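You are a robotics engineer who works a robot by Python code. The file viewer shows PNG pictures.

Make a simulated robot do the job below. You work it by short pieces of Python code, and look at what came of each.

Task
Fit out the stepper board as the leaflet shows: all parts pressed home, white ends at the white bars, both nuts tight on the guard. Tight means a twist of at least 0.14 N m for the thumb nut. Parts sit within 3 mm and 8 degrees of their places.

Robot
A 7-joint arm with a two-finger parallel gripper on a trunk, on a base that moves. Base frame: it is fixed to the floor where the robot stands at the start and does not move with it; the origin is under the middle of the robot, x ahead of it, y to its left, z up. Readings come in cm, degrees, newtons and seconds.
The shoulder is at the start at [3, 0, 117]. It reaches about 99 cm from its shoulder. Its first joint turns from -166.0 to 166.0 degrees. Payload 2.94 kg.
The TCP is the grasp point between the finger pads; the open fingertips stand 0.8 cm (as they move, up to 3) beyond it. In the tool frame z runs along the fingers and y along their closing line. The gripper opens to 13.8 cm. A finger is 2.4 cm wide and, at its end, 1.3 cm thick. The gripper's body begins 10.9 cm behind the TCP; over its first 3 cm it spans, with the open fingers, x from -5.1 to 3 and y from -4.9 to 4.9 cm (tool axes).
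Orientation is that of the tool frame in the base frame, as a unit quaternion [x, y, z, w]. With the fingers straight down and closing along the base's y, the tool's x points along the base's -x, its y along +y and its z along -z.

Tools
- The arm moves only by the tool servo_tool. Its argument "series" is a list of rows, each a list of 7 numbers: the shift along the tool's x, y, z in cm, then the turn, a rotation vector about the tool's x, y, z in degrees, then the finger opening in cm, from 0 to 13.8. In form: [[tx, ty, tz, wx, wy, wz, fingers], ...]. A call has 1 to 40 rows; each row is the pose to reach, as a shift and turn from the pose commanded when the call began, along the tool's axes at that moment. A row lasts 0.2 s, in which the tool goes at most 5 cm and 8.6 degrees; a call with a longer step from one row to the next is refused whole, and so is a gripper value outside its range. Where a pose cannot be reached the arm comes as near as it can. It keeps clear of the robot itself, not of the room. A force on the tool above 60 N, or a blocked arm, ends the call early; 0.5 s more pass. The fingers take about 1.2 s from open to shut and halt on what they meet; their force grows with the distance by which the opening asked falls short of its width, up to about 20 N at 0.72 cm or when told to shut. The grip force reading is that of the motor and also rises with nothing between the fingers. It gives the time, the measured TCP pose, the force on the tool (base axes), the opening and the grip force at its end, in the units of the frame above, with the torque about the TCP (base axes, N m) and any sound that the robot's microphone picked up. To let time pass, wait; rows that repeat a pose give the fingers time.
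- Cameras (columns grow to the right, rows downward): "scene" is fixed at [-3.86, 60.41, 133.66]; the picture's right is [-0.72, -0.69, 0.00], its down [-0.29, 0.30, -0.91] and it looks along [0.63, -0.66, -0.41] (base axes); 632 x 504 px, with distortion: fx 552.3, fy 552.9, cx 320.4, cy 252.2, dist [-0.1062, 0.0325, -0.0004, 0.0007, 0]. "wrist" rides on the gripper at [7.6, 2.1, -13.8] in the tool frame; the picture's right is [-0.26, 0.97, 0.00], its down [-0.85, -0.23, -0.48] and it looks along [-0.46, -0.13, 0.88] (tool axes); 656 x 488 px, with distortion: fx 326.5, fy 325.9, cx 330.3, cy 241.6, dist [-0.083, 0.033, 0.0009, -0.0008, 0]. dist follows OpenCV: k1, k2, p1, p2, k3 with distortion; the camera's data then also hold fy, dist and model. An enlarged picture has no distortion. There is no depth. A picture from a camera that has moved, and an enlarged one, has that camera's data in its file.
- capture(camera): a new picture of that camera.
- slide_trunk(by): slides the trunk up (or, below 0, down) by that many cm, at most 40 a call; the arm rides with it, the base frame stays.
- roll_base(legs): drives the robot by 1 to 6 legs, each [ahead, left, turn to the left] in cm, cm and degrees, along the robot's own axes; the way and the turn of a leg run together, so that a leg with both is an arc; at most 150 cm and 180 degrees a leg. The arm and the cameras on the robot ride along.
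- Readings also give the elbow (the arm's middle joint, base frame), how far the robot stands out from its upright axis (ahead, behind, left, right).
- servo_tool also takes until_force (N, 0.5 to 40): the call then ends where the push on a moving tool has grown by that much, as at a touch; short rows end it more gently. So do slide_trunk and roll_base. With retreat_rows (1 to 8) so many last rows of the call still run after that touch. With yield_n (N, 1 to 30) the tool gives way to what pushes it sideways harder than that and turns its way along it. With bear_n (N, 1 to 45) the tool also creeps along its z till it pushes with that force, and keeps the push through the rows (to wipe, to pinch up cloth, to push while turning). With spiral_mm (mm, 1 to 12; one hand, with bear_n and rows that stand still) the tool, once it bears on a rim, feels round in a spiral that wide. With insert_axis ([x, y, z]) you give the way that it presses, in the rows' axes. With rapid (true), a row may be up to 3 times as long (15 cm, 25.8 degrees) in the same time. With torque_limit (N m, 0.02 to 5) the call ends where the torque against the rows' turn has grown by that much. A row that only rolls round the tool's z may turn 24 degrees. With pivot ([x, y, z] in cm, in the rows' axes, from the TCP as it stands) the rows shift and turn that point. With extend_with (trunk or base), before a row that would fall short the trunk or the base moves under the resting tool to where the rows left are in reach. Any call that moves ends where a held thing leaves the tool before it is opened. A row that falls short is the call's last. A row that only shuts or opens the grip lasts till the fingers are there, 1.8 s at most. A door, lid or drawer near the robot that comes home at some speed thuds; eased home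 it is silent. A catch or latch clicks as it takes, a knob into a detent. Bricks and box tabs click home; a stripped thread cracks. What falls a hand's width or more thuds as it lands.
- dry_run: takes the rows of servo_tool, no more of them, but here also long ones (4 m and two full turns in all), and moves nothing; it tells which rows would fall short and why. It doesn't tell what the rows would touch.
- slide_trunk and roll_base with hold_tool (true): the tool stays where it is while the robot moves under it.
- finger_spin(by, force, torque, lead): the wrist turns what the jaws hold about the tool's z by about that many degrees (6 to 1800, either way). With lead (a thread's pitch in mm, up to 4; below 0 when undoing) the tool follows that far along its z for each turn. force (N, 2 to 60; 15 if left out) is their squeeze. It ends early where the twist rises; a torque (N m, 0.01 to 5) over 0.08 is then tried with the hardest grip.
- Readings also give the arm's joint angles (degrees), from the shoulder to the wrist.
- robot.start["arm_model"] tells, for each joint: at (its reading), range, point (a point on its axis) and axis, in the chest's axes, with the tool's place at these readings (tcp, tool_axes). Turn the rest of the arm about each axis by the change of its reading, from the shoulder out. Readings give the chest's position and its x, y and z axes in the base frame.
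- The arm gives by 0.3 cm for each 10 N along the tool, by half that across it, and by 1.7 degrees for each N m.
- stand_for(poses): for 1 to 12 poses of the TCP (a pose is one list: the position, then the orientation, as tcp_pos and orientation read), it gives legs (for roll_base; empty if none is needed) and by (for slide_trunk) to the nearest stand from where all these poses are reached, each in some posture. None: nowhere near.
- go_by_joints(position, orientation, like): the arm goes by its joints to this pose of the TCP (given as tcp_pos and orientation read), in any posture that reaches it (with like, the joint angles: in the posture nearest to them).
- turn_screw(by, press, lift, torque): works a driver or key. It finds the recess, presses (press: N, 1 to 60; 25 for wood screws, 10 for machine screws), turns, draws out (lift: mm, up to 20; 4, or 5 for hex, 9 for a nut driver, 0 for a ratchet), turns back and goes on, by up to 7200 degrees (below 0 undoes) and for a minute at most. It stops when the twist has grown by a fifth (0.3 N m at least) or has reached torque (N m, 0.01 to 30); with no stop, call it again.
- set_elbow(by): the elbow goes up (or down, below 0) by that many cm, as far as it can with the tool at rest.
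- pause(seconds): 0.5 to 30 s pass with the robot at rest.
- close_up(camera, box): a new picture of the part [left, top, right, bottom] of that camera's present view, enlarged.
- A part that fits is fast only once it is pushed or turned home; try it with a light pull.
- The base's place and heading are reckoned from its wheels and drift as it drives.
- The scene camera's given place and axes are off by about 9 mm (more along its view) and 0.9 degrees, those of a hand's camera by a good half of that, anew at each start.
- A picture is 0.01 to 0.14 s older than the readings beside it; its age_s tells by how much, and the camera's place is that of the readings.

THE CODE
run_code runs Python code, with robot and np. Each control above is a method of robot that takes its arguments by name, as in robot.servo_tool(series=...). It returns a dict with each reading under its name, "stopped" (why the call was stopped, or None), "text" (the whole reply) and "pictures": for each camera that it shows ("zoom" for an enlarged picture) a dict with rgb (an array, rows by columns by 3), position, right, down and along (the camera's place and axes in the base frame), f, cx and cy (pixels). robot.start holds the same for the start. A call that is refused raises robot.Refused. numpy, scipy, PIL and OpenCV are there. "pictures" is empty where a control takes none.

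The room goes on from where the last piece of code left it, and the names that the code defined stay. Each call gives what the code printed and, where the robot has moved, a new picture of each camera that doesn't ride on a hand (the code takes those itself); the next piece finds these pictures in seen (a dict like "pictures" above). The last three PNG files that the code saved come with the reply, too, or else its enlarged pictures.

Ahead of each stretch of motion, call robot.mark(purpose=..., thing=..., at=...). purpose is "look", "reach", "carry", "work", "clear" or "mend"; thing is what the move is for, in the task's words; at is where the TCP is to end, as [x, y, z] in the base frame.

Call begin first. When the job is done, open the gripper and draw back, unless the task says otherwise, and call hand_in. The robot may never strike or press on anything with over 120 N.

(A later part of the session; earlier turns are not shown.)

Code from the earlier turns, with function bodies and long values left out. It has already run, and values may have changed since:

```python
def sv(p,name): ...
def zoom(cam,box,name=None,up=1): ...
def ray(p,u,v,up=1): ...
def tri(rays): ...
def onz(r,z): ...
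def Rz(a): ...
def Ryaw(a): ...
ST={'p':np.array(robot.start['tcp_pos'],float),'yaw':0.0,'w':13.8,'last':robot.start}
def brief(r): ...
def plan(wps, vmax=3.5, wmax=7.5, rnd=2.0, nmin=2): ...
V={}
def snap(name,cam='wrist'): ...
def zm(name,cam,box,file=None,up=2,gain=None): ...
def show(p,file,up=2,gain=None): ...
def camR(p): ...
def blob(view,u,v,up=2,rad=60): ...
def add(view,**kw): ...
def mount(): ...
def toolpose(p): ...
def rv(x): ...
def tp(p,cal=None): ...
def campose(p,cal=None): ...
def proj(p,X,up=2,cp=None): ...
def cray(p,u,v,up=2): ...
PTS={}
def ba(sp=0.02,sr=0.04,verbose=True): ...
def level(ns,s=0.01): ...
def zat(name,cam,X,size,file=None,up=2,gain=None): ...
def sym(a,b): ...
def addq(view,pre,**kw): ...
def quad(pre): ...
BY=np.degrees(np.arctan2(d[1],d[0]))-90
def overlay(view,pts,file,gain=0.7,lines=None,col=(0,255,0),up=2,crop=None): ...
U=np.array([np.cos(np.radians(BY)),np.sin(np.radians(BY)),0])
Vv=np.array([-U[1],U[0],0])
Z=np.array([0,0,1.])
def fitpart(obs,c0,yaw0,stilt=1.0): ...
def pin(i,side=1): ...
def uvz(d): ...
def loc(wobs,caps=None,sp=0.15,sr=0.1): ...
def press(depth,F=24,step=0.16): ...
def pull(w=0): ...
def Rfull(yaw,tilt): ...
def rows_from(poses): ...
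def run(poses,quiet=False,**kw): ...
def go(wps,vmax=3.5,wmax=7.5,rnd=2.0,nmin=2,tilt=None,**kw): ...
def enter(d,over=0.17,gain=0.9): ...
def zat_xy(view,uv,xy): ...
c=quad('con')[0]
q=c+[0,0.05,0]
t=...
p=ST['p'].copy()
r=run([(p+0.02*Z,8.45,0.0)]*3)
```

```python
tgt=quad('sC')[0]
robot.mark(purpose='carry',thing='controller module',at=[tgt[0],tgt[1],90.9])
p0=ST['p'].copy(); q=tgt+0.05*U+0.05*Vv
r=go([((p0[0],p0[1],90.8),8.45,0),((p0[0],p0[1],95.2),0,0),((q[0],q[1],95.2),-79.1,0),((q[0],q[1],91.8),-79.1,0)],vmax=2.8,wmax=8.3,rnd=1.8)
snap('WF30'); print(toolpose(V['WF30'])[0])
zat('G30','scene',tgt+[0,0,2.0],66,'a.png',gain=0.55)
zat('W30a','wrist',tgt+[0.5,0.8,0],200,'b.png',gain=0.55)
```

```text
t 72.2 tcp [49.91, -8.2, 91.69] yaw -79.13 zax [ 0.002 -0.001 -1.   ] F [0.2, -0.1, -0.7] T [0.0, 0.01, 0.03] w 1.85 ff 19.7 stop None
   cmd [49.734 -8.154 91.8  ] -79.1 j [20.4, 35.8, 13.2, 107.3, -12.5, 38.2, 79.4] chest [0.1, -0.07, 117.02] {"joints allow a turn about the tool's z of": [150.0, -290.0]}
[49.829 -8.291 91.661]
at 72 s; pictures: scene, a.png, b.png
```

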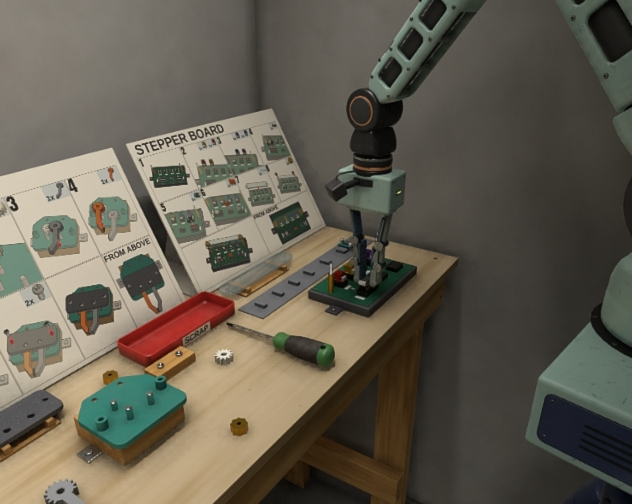

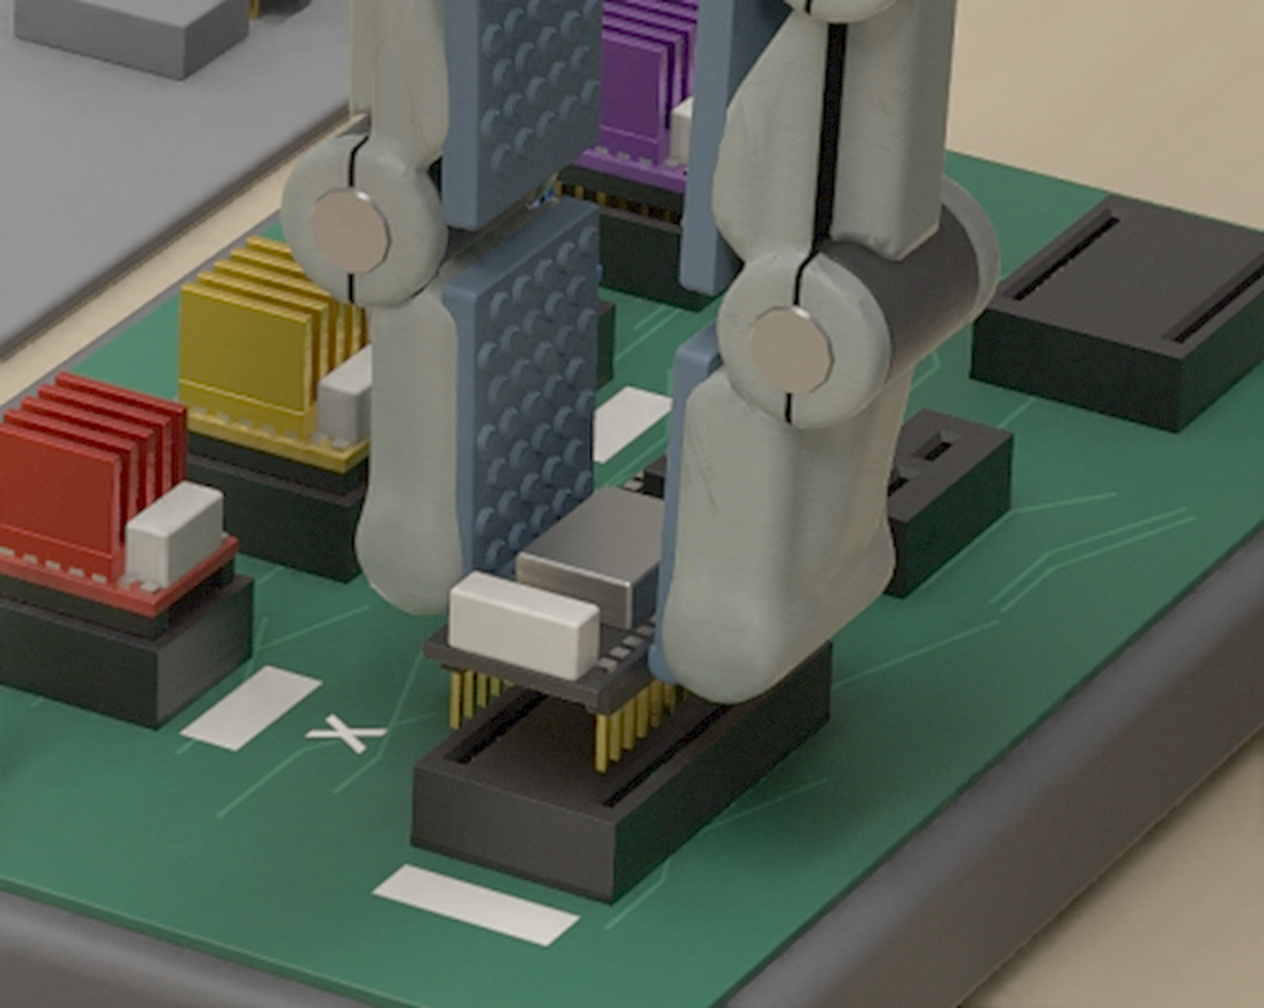

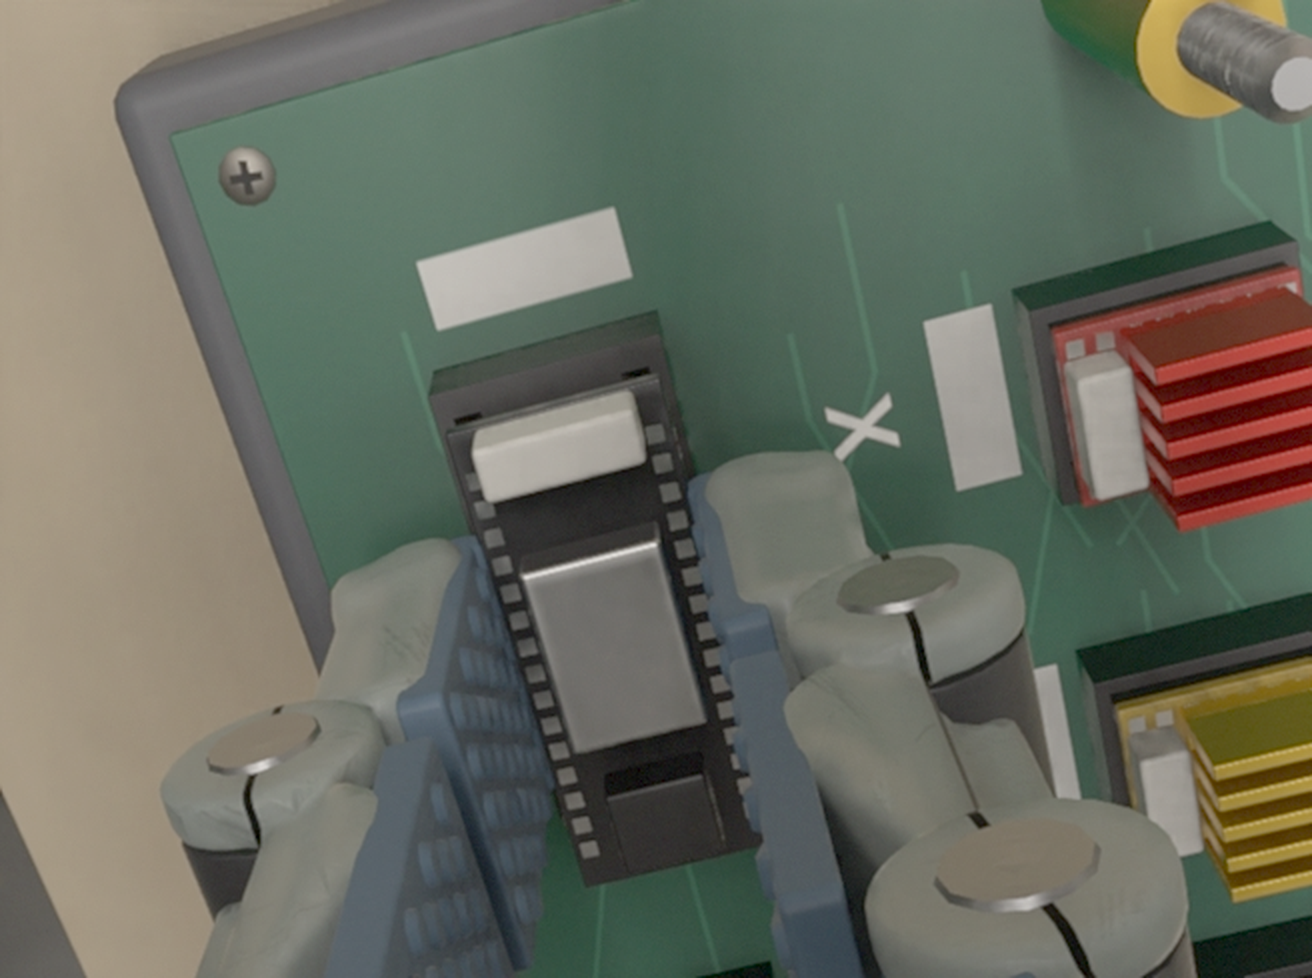

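```python
zat('G30p','scene',quad('sA')[0]+[0,0,0.5],36,'a.png',up=1,gain=0.55)
zat('W30p','wrist',quad('sA')[0]+[0,2,0.5],110,'b.png',up=1,gain=0.55)
t,Rt=loc([('W30a','Xfront',246,177),('W30a','barC',525,269),('W30a','barX',973,398),('W30a','sC_fl',429,398),('W30a','sC_bl',660,334),('W30a','sX_fl',1028,311),('W30a','sX_bl',1297,241),('W30a','postX',1294,84),('W30a','sY_fl',1097,685)],[('W30a',1,899,581),('W30a',-1,264,740),('G30',1,350,229),('G30',-1,791,350)])
# board axes: first coordinate u (back), second v (left)
x=fitpart([('G30',(.762,1.778,0),455,727),('G30',(-.762,1.778,0),601,770),('G30',(.905,2.195,1.01),424,644),('G30',(-.905,2.195,1.01),599,693),
 ('W30a',(.905,2.195,1.01),658,378),('W30a',(-.905,2.195,1.01),446,435),('W30a',(-.905,-2.195,1.01),586,887),('W30a',(.762,1.778,1.02),655,433),('W30a',(-.762,-1.778,1.02),589,850),('W30a',(-.762,1.524,1.02),485,509),('W30a',(.762,-.254,1.02),712,658)],tgt,BY)
d=uvz(x[:3]-quad('sC')[0]); print(d); print(Rt.T@(x[:3]-t))
```

```text
corr [-0.023  0.058  0.063  0.048 -0.015 -0.052] cap y,z [ 2.258 -0.622] res [ 1. -0. -1. -0. -0. -1. -0.  2. -0.  0.  2.  1.  0. -1.  3. -2. -2. -1.
  0. -1.  1. -0. -3.  0. -2. -1.]
true tcp [49.807 -8.233 91.724] tip [49.814 -8.233 88.716] yaw -79.11 zax [ 0.002  0.    -1.   ] cmd-true [-0.072  0.079  0.076]
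part [49.798 -8.286 87.86  10.631 -0.503 -0.398] sd [0.008 0.007 0.013 0.144 0.299 0.396]
 res [[2.0, -1.0], [2.0, -0.0], [0.0, -2.0], [-0.0, 1.0], [1.0, 1.0], [-0.0, 0.0], [-0.0, 2.0], [0.0, -0.0], [-0.0, -3.0], [1.0, -2.0], [1.0, -2.0]]
[ 0.087 -0.092  0.251]
[-0.049 -0.027  3.864]
at 72 s; pictures: a.png, b.png
```

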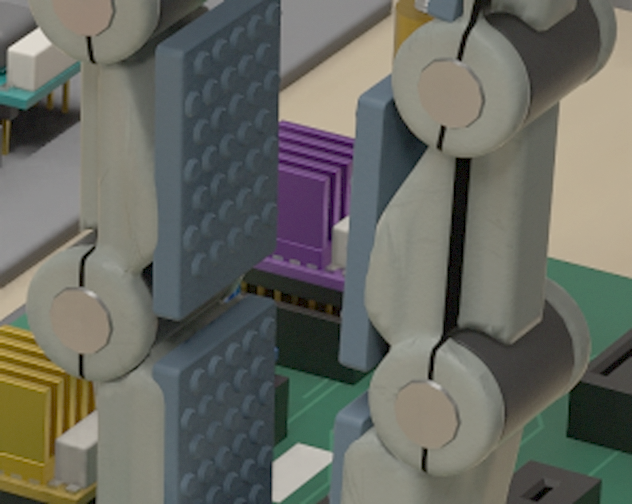

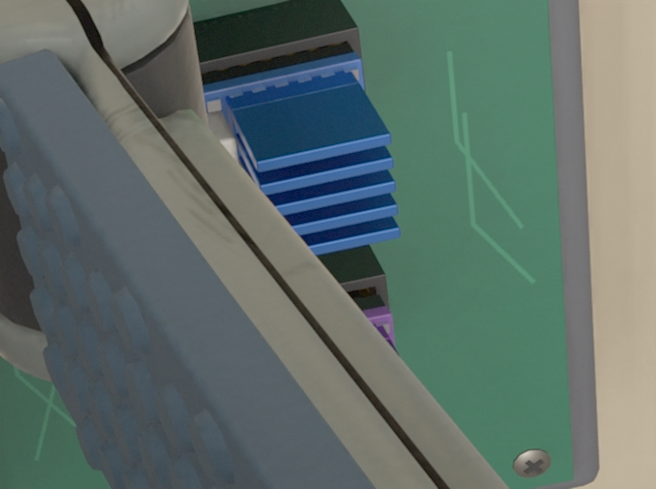

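```python
r=enter(d,over=0.2)
snap('WF31'); print(uvz(toolpose(V['WF31'])[0]-toolpose(V['WF30'])[0]))
zat('G31','scene',tgt+[0,0,1.0],50,'a.png',up=2,gain=0.55)
```

```text
t 73.7 tcp [49.8, -8.12, 91.32] yaw -79.04 zax [ 0.002 -0.001 -1.   ] F [-0.2, -0.5, 1.0] T [0.01, 0.0, -0.02] w 1.85 ff 20.1 stop None
   cmd [49.642 -8.087 91.349] -79.1 j [20.3, 36.0, 13.1, 107.6, -12.6, 37.7, 79.4] chest [0.1, -0.07, 117.02] {'mean force': [0.24, 0.11, 2.09], "joints allow a turn about the tool's z of": [150.0, -290.0]}
[-0.128  0.191 -0.243]
at 74 s; pictures: scene, a.png
```

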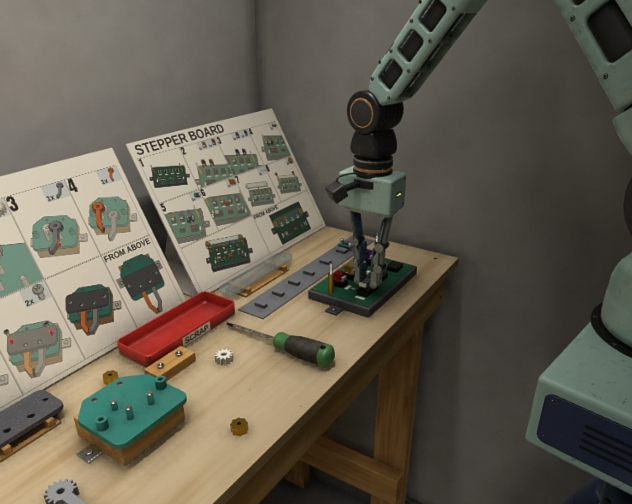

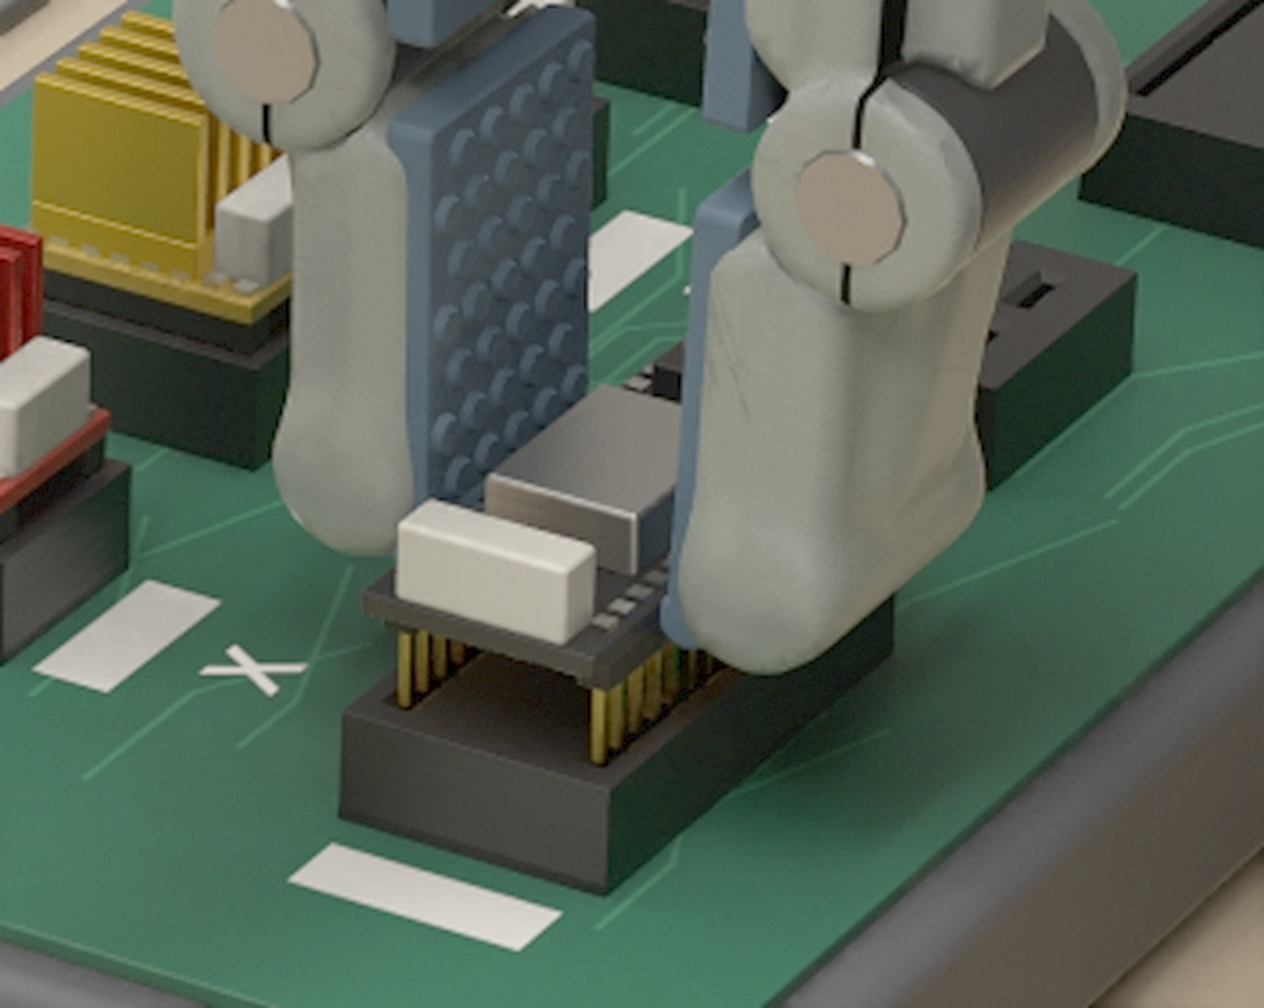

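```python
zat('W31a','wrist',tgt+[0.5,0.8,0],200,'b.png',gain=0.55)
for uv,P in [((404,709),(.762,1.778,0)),((598,764),(-.762,1.778,0))]:
    print(uvz(onz(cray('G31',*uv),87.609)-quad('sC')[0])-P)
print(proj('G31',PTS['sC_bl']),proj('G31',PTS['sC_fl']))
```

```text
[-0.066  0.127  0.   ]
[-0.048  0.098  0.   ]
[342.664 708.997] [610.659 785.185]
at 74 s; pictures: b.png
```

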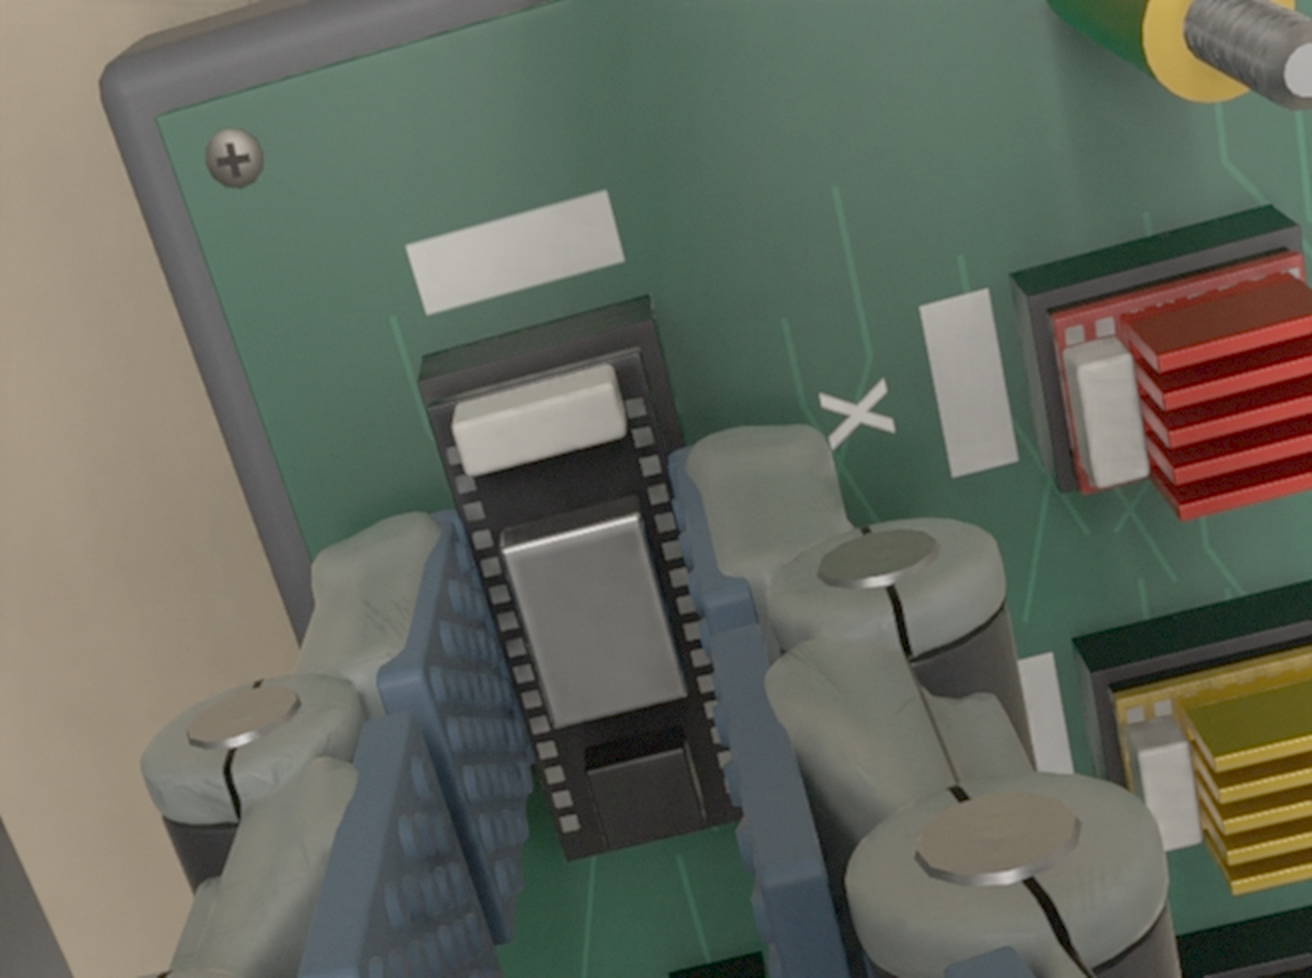

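```python
t,Rt=loc([('W31a','Xfront',233,159),('W31a','barC',515,252),('W31a','barX',969,383),('W31a','sC_fl',418,383),('W31a','sC_bl',653,318),('W31a','sX_fl',1026,296),('W31a','sX_bl',1299,225),('W31a','sY_fl',1094,674)],[('W31a',1,879,555),('W31a',-1,244,714),('G31',1,265,46),('G31',-1,849,207)])
x=fitpart([('G31',(.905,2.195,1.01),363,594),('G31',(-.905,2.195,1.01),595,658),('G31',(.762,1.778,0),404,709),('G31',(-.762,1.778,0),598,764),
 ('W31a',(.905,2.195,1.01),638,351),('W31a',(-.905,2.195,1.01),426,408),('W31a',(-.905,-2.195,1.01),567,861),('W31a',(.762,1.778,1.02),635,407),('W31a',(-.762,-1.778,1.02),570,824),('W31a',(-.762,1.524,1.02),465,483),('W31a',(.762,-.254,1.02),693,632)],tgt,BY)
d=uvz(x[:3]-quad('sC')[0]); print(d)
if np.hypot(d[0],d[1])<0.2:
    p=ST['p'].copy(); e=-(d[0]*U*0.8+d[1]*Vv*1.1)
    r=run([(p+e*s-dz*Z,-79.1,0) for s,dz in [(0.6,0),(1,0.02),(1,0.1),(1,0.18),(1,0.18),(1,0.18)]])
    zat('G32','scene',tgt+[0,0,1.0],50,'a.png',up=1,gain=0.55)
```

```text
corr [ 0.037 -0.09  -0.004  0.076 -0.068 -0.021] cap y,z [ 2.254 -0.633] res [ 0. -1. -0. -0.  0. -1.  0.  2. -0.  1.  2.  1.  1. -1. -2. -1.  0. -0.
  1.  0. -1.  0. -0. -1.]
true tcp [49.705 -8.217 91.413] tip [49.717 -8.215 88.416] yaw -79.03 zax [ 0.004  0.001 -1.   ] cmd-true [-0.063  0.13  -0.065]
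part [49.697 -8.254 87.548 10.707 -0.117  0.131] sd [0.007 0.006 0.012 0.14  0.282 0.321]
 res [[1.0, 0.0], [0.0, 3.0], [3.0, -4.0], [3.0, -2.0], [2.0, 1.0], [0.0, 1.0], [-1.0, 1.0], [1.0, -1.0], [-0.0, -4.0], [1.0, -2.0], [1.0, -4.0]]
[-0.005 -0.042 -0.06 ]
t 75.0 tcp [49.8, -8.04, 91.25] yaw -79.13 zax [ 0.007 -0.001 -1.   ] F [1.9, -1.2, 3.2] T [-0.01, -0.07, 0.04] w 1.85 ff 19.7 stop None
   cmd [49.637 -8.041 91.169] -79.1 j [20.1, 36.0, 13.0, 107.8, -12.7, 37.3, 79.6] chest [0.1, -0.08, 117.03] {'mean force': [1.52, -0.9, 3.65], "joints allow a turn about the tool's z of": [150.0, -290.0]}
at 75 s; pictures: scene, a.png
```

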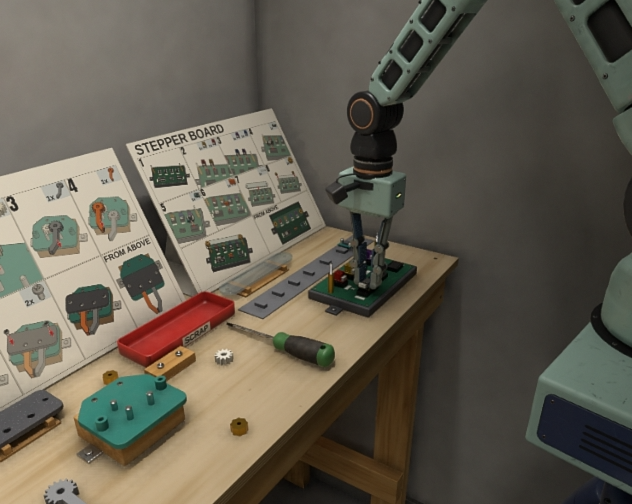

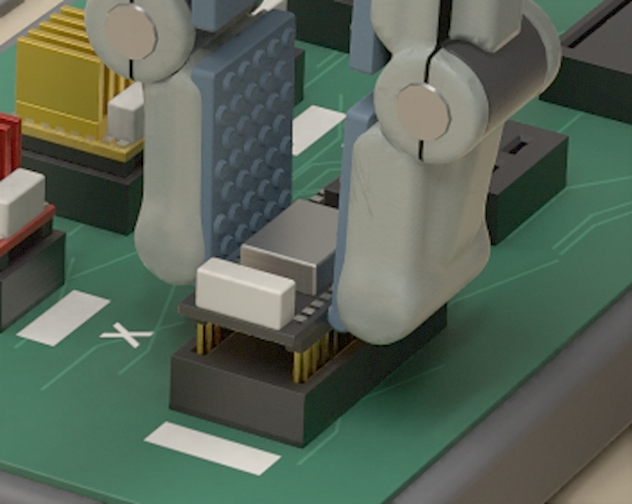

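```python
p=ST['p'].copy(); e=0.03*U-0.04*Vv
r=run([(p+e*s-dz*Z,-79.05,0) for s,dz in [(1,0.06),(1,0.14),(1,0.14),(1,0.14)]])
zat('G33','scene',tgt+[0,0,1.0],50,'a.png',up=1,gain=0.55)
```

```text
t 75.9 tcp [49.8, -8.09, 91.17] yaw -78.97 zax [ 0.  0. -1.] F [-1.5, 0.8, 6.1] T [0.0, 0.03, 0.03] w 1.85 ff 20.6 stop None
   cmd [49.674 -8.075 91.029] -79.05 j [20.2, 36.3, 13.0, 107.5, -12.6, 37.6, 79.4] chest [0.06, -0.06, 117.02] {'mean force': [-0.37, 0.09, 5.98], "joints allow a turn about the tool's z of": [150.0, -290.0]}
at 76 s; pictures: scene, a.png
```

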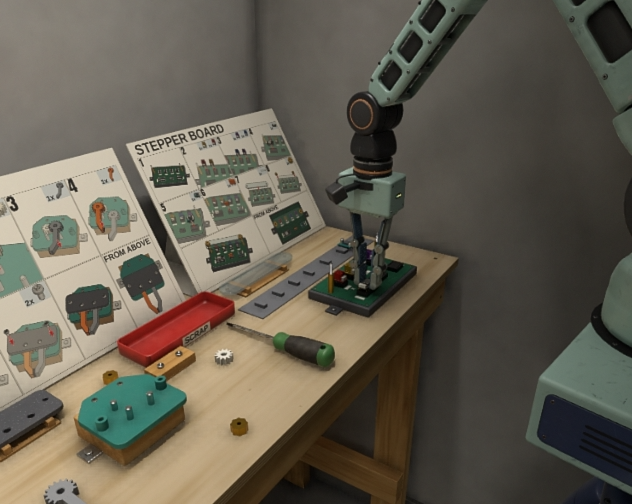

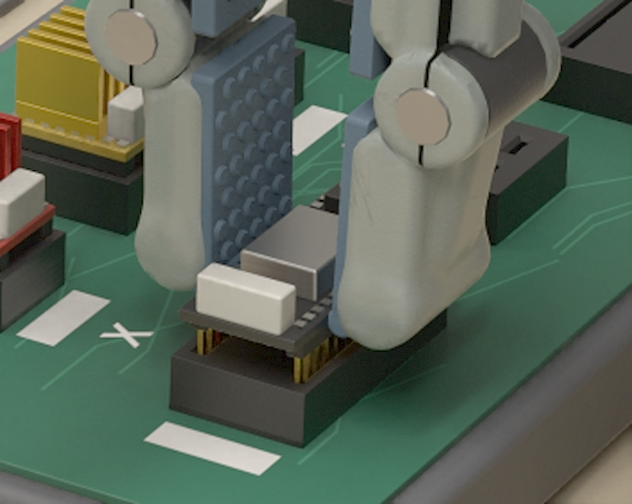

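```python
p=ST['p'].copy(); PC=p.copy()
tA=quad('sA')[0]+0.2*U
robot.mark(purpose='mend',thing='purple driver',at=[tA[0],tA[1],91.8])
r=run([(p+0.15*Z,-79.05,0),(p+0.2*Z,-79.05,2.6)],quiet=True)
q=tA+[-0.05,0.05,0]
r=go([((p[0],p[1],94.4),-79.1,2.6),((q[0],q[1],94.4),-79.2,2.3),((q[0],q[1],92.9),-79.2,2.3)],vmax=2.5,rnd=1.3)
snap('WF34'); print(toolpose(V['WF34'])[0])
zat('G34','scene',tA+[0,0,2.8],60,'a.png',gain=0.6)
zat('W34a','wrist',tA+[-1,0.5,0],190,'b.png',gain=0.55)
zat('G34c','scene',tgt+[2,0,1.0],70,'c.png',up=1,gain=0.55)
```

```text
t 78.9 tcp [57.16, -17.11, 92.81] yaw -78.88 zax [-0.002  0.001 -1.   ] F [-0.4, -0.1, -0.4] T [0.02, 0.01, -0.01] w 2.26 ff 0.0 stop None
   cmd [ 56.957 -17.107  92.9  ] -79.2 j [26.5, 45.9, 13.3, 85.1, -12.2, 50.6, 69.7] chest [0.08, 0.09, 116.89] {"joints allow a turn about the tool's z of": [150.0, -270.0]}
[ 56.973 -17.193  92.873]
at 79 s; pictures: scene, a.png, b.png, c.png
```

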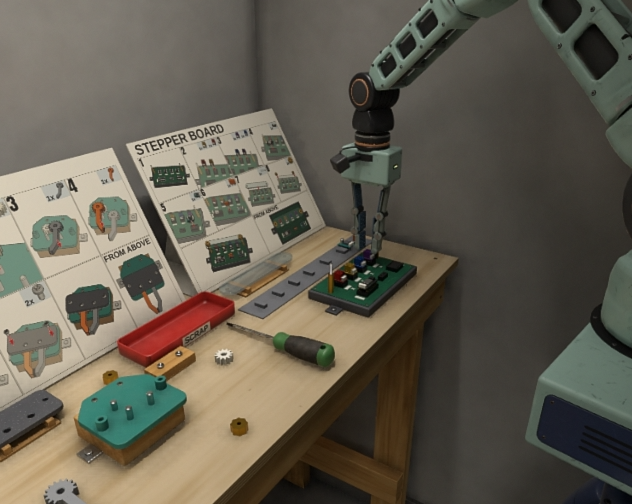

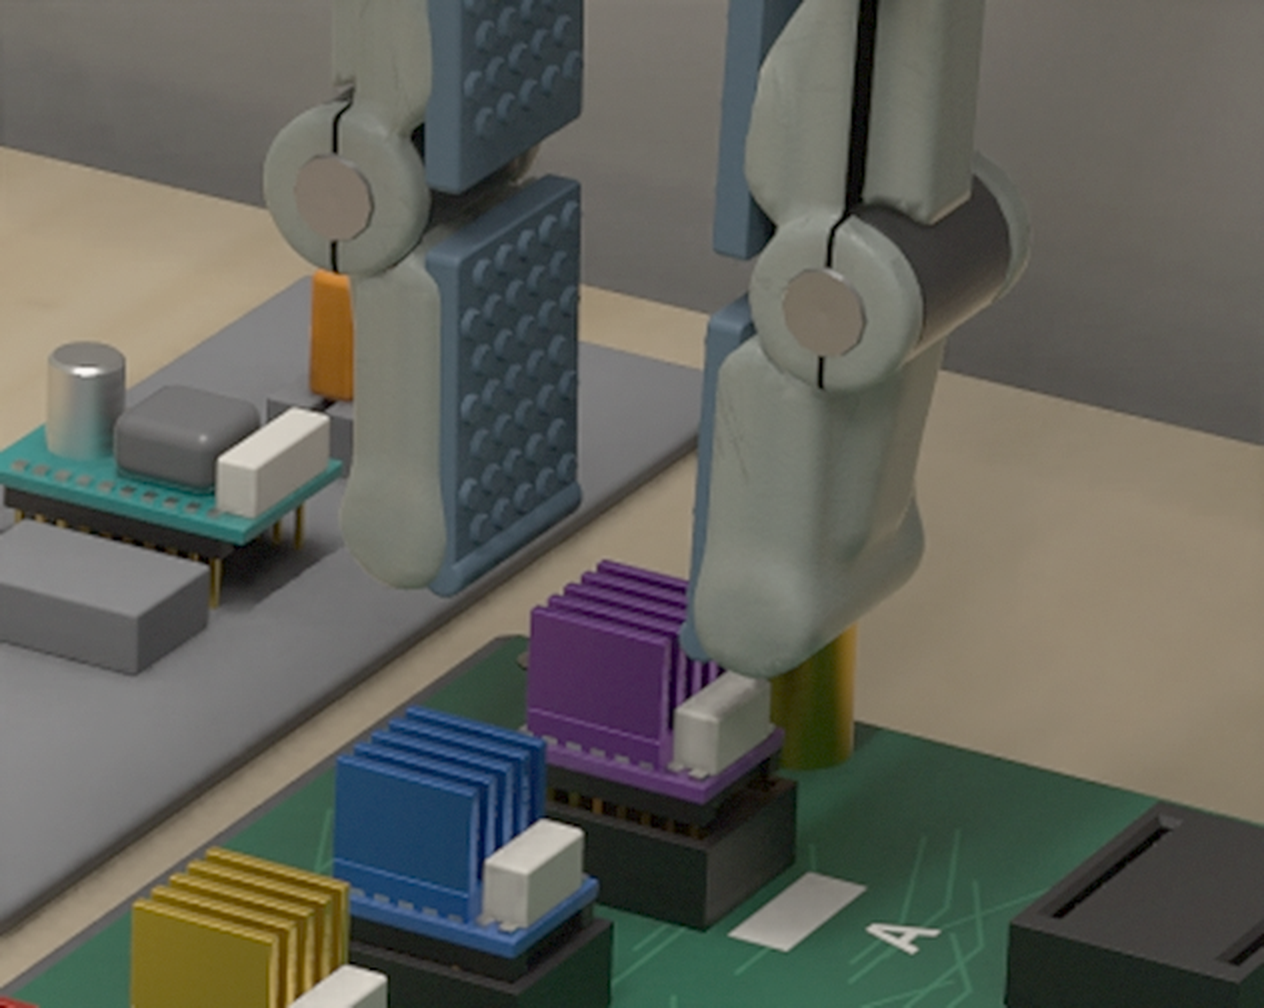

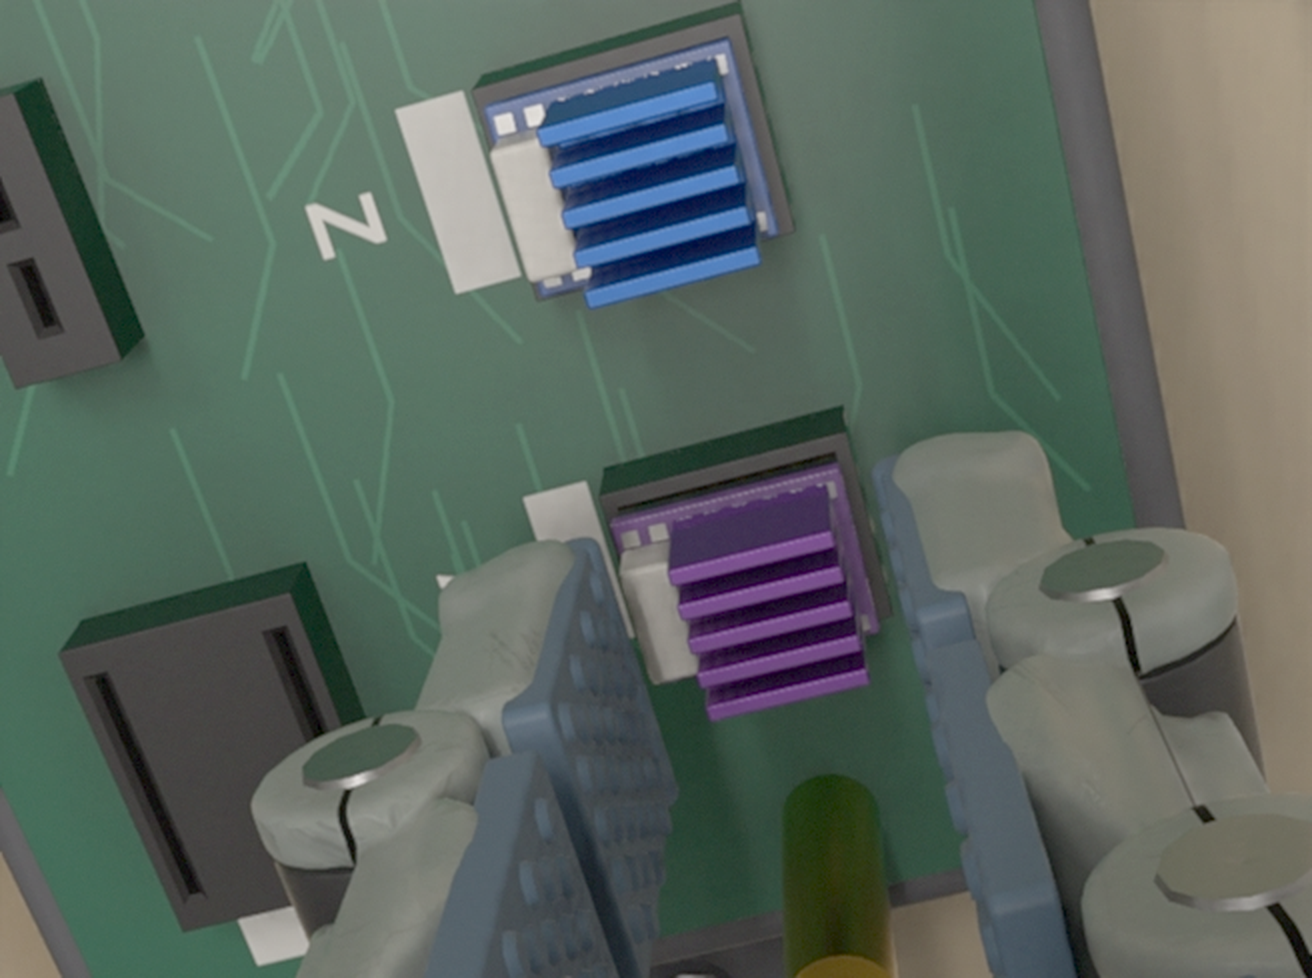

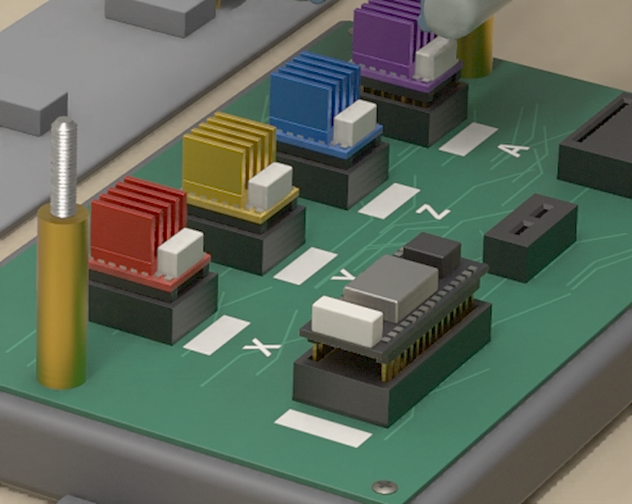

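```python
t,Rt=loc([('W34a','sZ_fl',471,90),('W34a','sZ_bl',743,14),('W34a','sZ_br',794,231),('W34a','sA_fl',599,497),('W34a','sA_bl',846,431),('W34a','sR_fl',60,653),('W34a','sR_bl',290,593),('W34a','sR_fr',185,931),('W34a','sF_br',121,358),('W34a','barZ',458,192)],[('W34a',1,1103,568),('W34a',-1,361,754),('G34',1,332,199),('G34',-1,823,312)])
x=fitpart([('G34',(-1.015,.76,1.02),703,786),('G34',(-1.015,-.76,1.02),783,731),('G34',(.89,.69,2.3),531,610),('G34',(-.49,.69,2.3),662,644),
 ('W34a',(-.49,.69,2.3),668,572),('W34a',(-.49,-.69,2.3),711,721),('W34a',(.89,.69,2.3),831,533),('W34a',(.89,-.69,2.3),868,683)],tA,BY)
print(uvz(x[:3]-quad('sA')[0]))
hs=x[:3]+0.2*U+2.3*Z; print(uvz(hs-t))
ST['p']=t.copy()
p=hs+2.48*Z
r=run(plan([(hs+3.1*Z,-79.2,2.3),(p,-79.2,2.3)],vmax=0.6,rnd=0.2,nmin=3)+[(p-0.06*Z,-79.2,0.0)]*3)
r=press(0.9)
zat('G35','scene',tA+[0,0,1.0],44,'a.png',up=2,gain=0.6)
```

```text
corr [ 0.073  0.034 -0.113 -0.049  0.025 -0.039] cap y,z [ 2.501 -0.609] res [ 2. -2. -2. -1.  1. -1. -1. -1. -1.  0. -1.  1.  0. -0. -2.  1.  0.  1.
  3.  3.  1. -1.  2.  0. -0. -1. -1.  1.]
true tcp [ 57.046 -17.159  92.759] tip [ 57.045 -17.153  89.739] yaw -78.89 zax [-0.     0.002 -1.   ] cmd-true [-0.089  0.052  0.141]
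part [ 56.803 -17.2    87.15    9.979   0.371   0.11 ] sd [0.019 0.018 0.009 0.336 0.437 0.483]
 res [[1.0, 1.0], [0.0, -1.0], [1.0, -1.0], [1.0, -0.0], [0.0, -0.0], [-0.0, -1.0], [1.0, -0.0], [1.0, 0.0]]
[-0.009 -0.003 -0.456]
[-0.046  0.006 -3.31 ]
t 80.6 tcp [57.05, -17.18, 91.93] yaw -79.29 zax [-0.002  0.004 -1.   ] F [0.6, -0.5, 0.2] T [-0.01, -0.01, -0.01] w 1.39 ff 19.9 stop None
   cmd [ 56.999 -17.162  91.87 ] -79.2 j [26.2, 46.5, 13.0, 85.3, -12.2, 49.7, 70.2] chest [0.07, 0.09, 116.89] {'mean force': [-0.39, -0.07, 0.06], "joints allow a turn about the tool's z of": [150.0, -270.0]}
t 82.2 tcp [57.07, -17.23, 91.87] yaw -79.45 zax [-0.     0.003 -1.   ] F [-1.4, 0.6, 16.1] T [0.04, 0.09, 0.0] w 1.39 ff 20.3 stop None
   cmd [ 56.999 -17.162  90.97 ] -79.2 j [26.2, 46.9, 12.8, 85.1, -12.2, 49.4, 70.1] chest [-0.17, 0.04, 116.86] {"joints allow a turn about the tool's z of": [150.0, -270.0], 'heard': 'snap'}
at 82 s; pictures: scene, a.png
```

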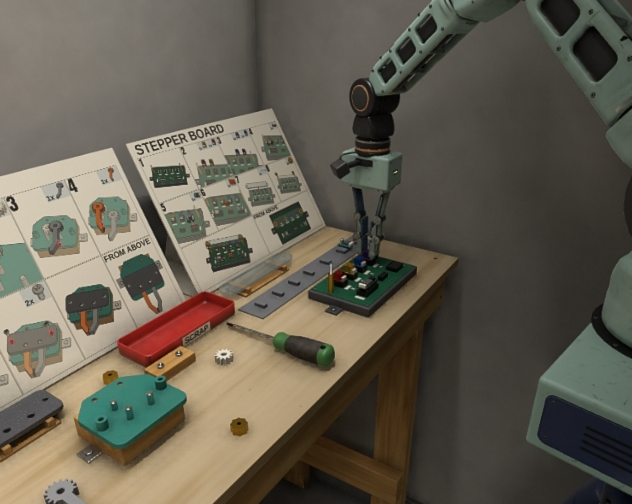

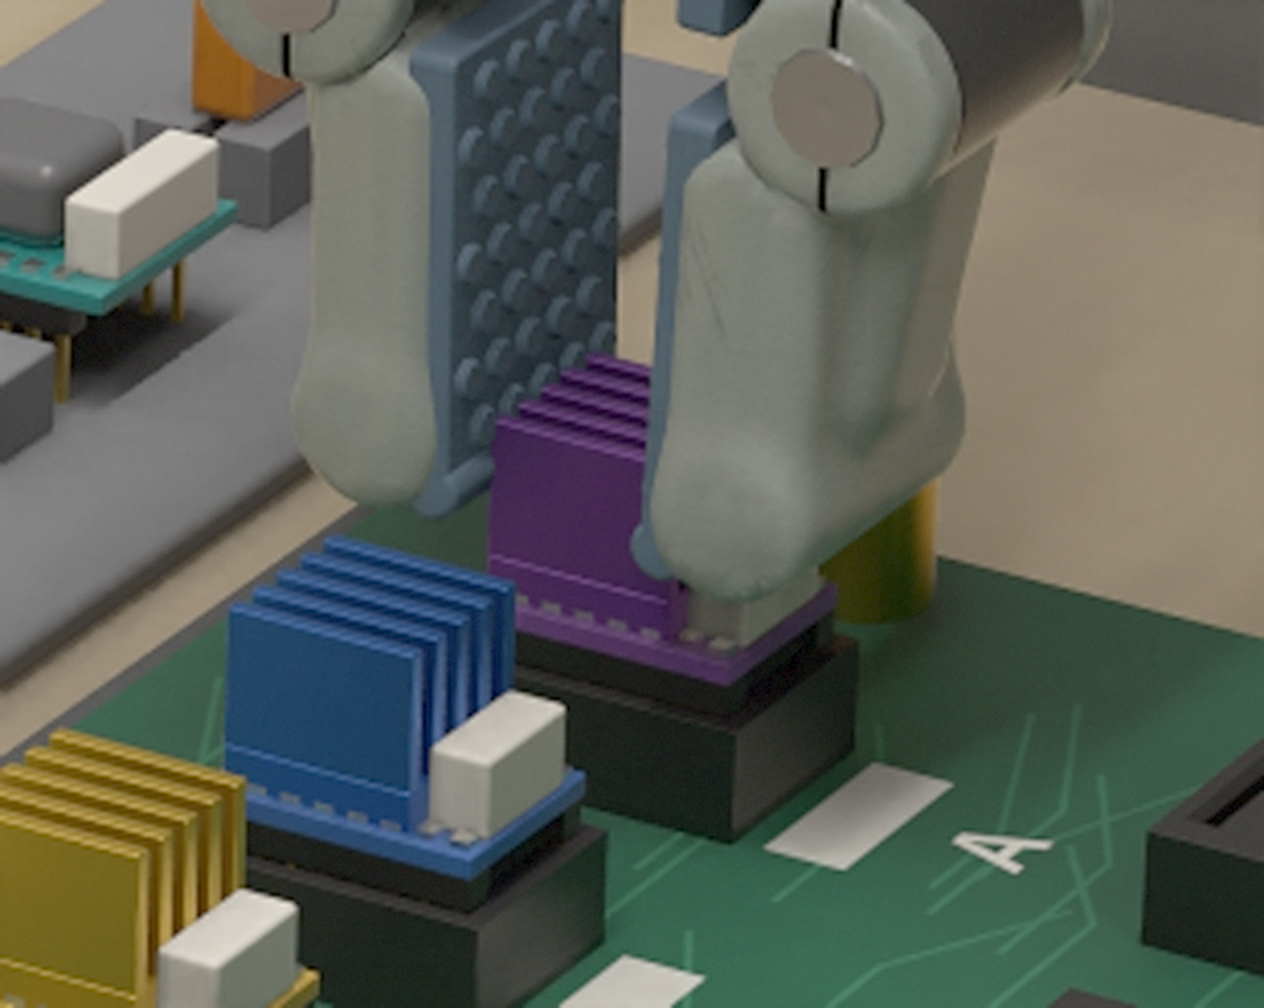

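```python
p=ST['p'].copy()
r=run([(p+0.45*Z,-79.2,0)]+[(p+0.76*Z,-79.2,0)]*3)
assert r['mean force'][2]>-4.5
p=ST['p'].copy()
r=run([(p,-79.2,2.3)],quiet=True)
robot.mark(purpose='reach',thing='controller module',at=[tgt[0],tgt[1],91.2])
q=tgt+[0,0.03,0]
r=go([((p[0],p[1],94.4),-79.2,2.3),((q[0],q[1],94.4),-79.1,2.6),((q[0],q[1],92.0),-79.1,2.6)],vmax=2.5,rnd=1.3)
snap('WF36'); print(toolpose(V['WF36'])[0])
zat('G36','scene',tgt+[0,0,2.2],66,'a.png',gain=0.55)
zat('W36a','wrist',tgt+[0.5,0.8,0],200,'b.png',gain=0.55)
```

```text
t 83.1 tcp [57.06, -17.23, 91.87] yaw -79.45 zax [ 0.003  0.    -1.   ] F [4.0, -0.5, 0.7] T [-0.01, -0.14, -0.03] w 1.39 ff 19.5 stop None
   cmd [ 56.999 -17.162  91.73 ] -79.2 j [26.2, 46.4, 12.8, 85.7, -12.1, 49.1, 70.1] chest [-0.02, -0.08, 117.03] {'mean force': [3.3, -0.27, 0.39], "joints allow a turn about the tool's z of": [150.0, -270.0]}
t 86.0 tcp [49.44, -8.28, 92.06] yaw -78.88 zax [ 0.007 -0.004 -1.   ] F [0.4, -0.1, -0.6] T [-0.02, 0.02, -0.03] w 2.63 ff 0.1 stop None
   cmd [49.695 -8.182 92.   ] -79.1 j [20.9, 34.9, 13.6, 108.1, -12.6, 38.1, 79.3] chest [-0.03, -0.05, 117.09] {"joints allow a turn about the tool's z of": [150.0, -290.0]}
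[49.554 -8.262 92.061]
at 86 s; pictures: scene, a.png, b.png
```

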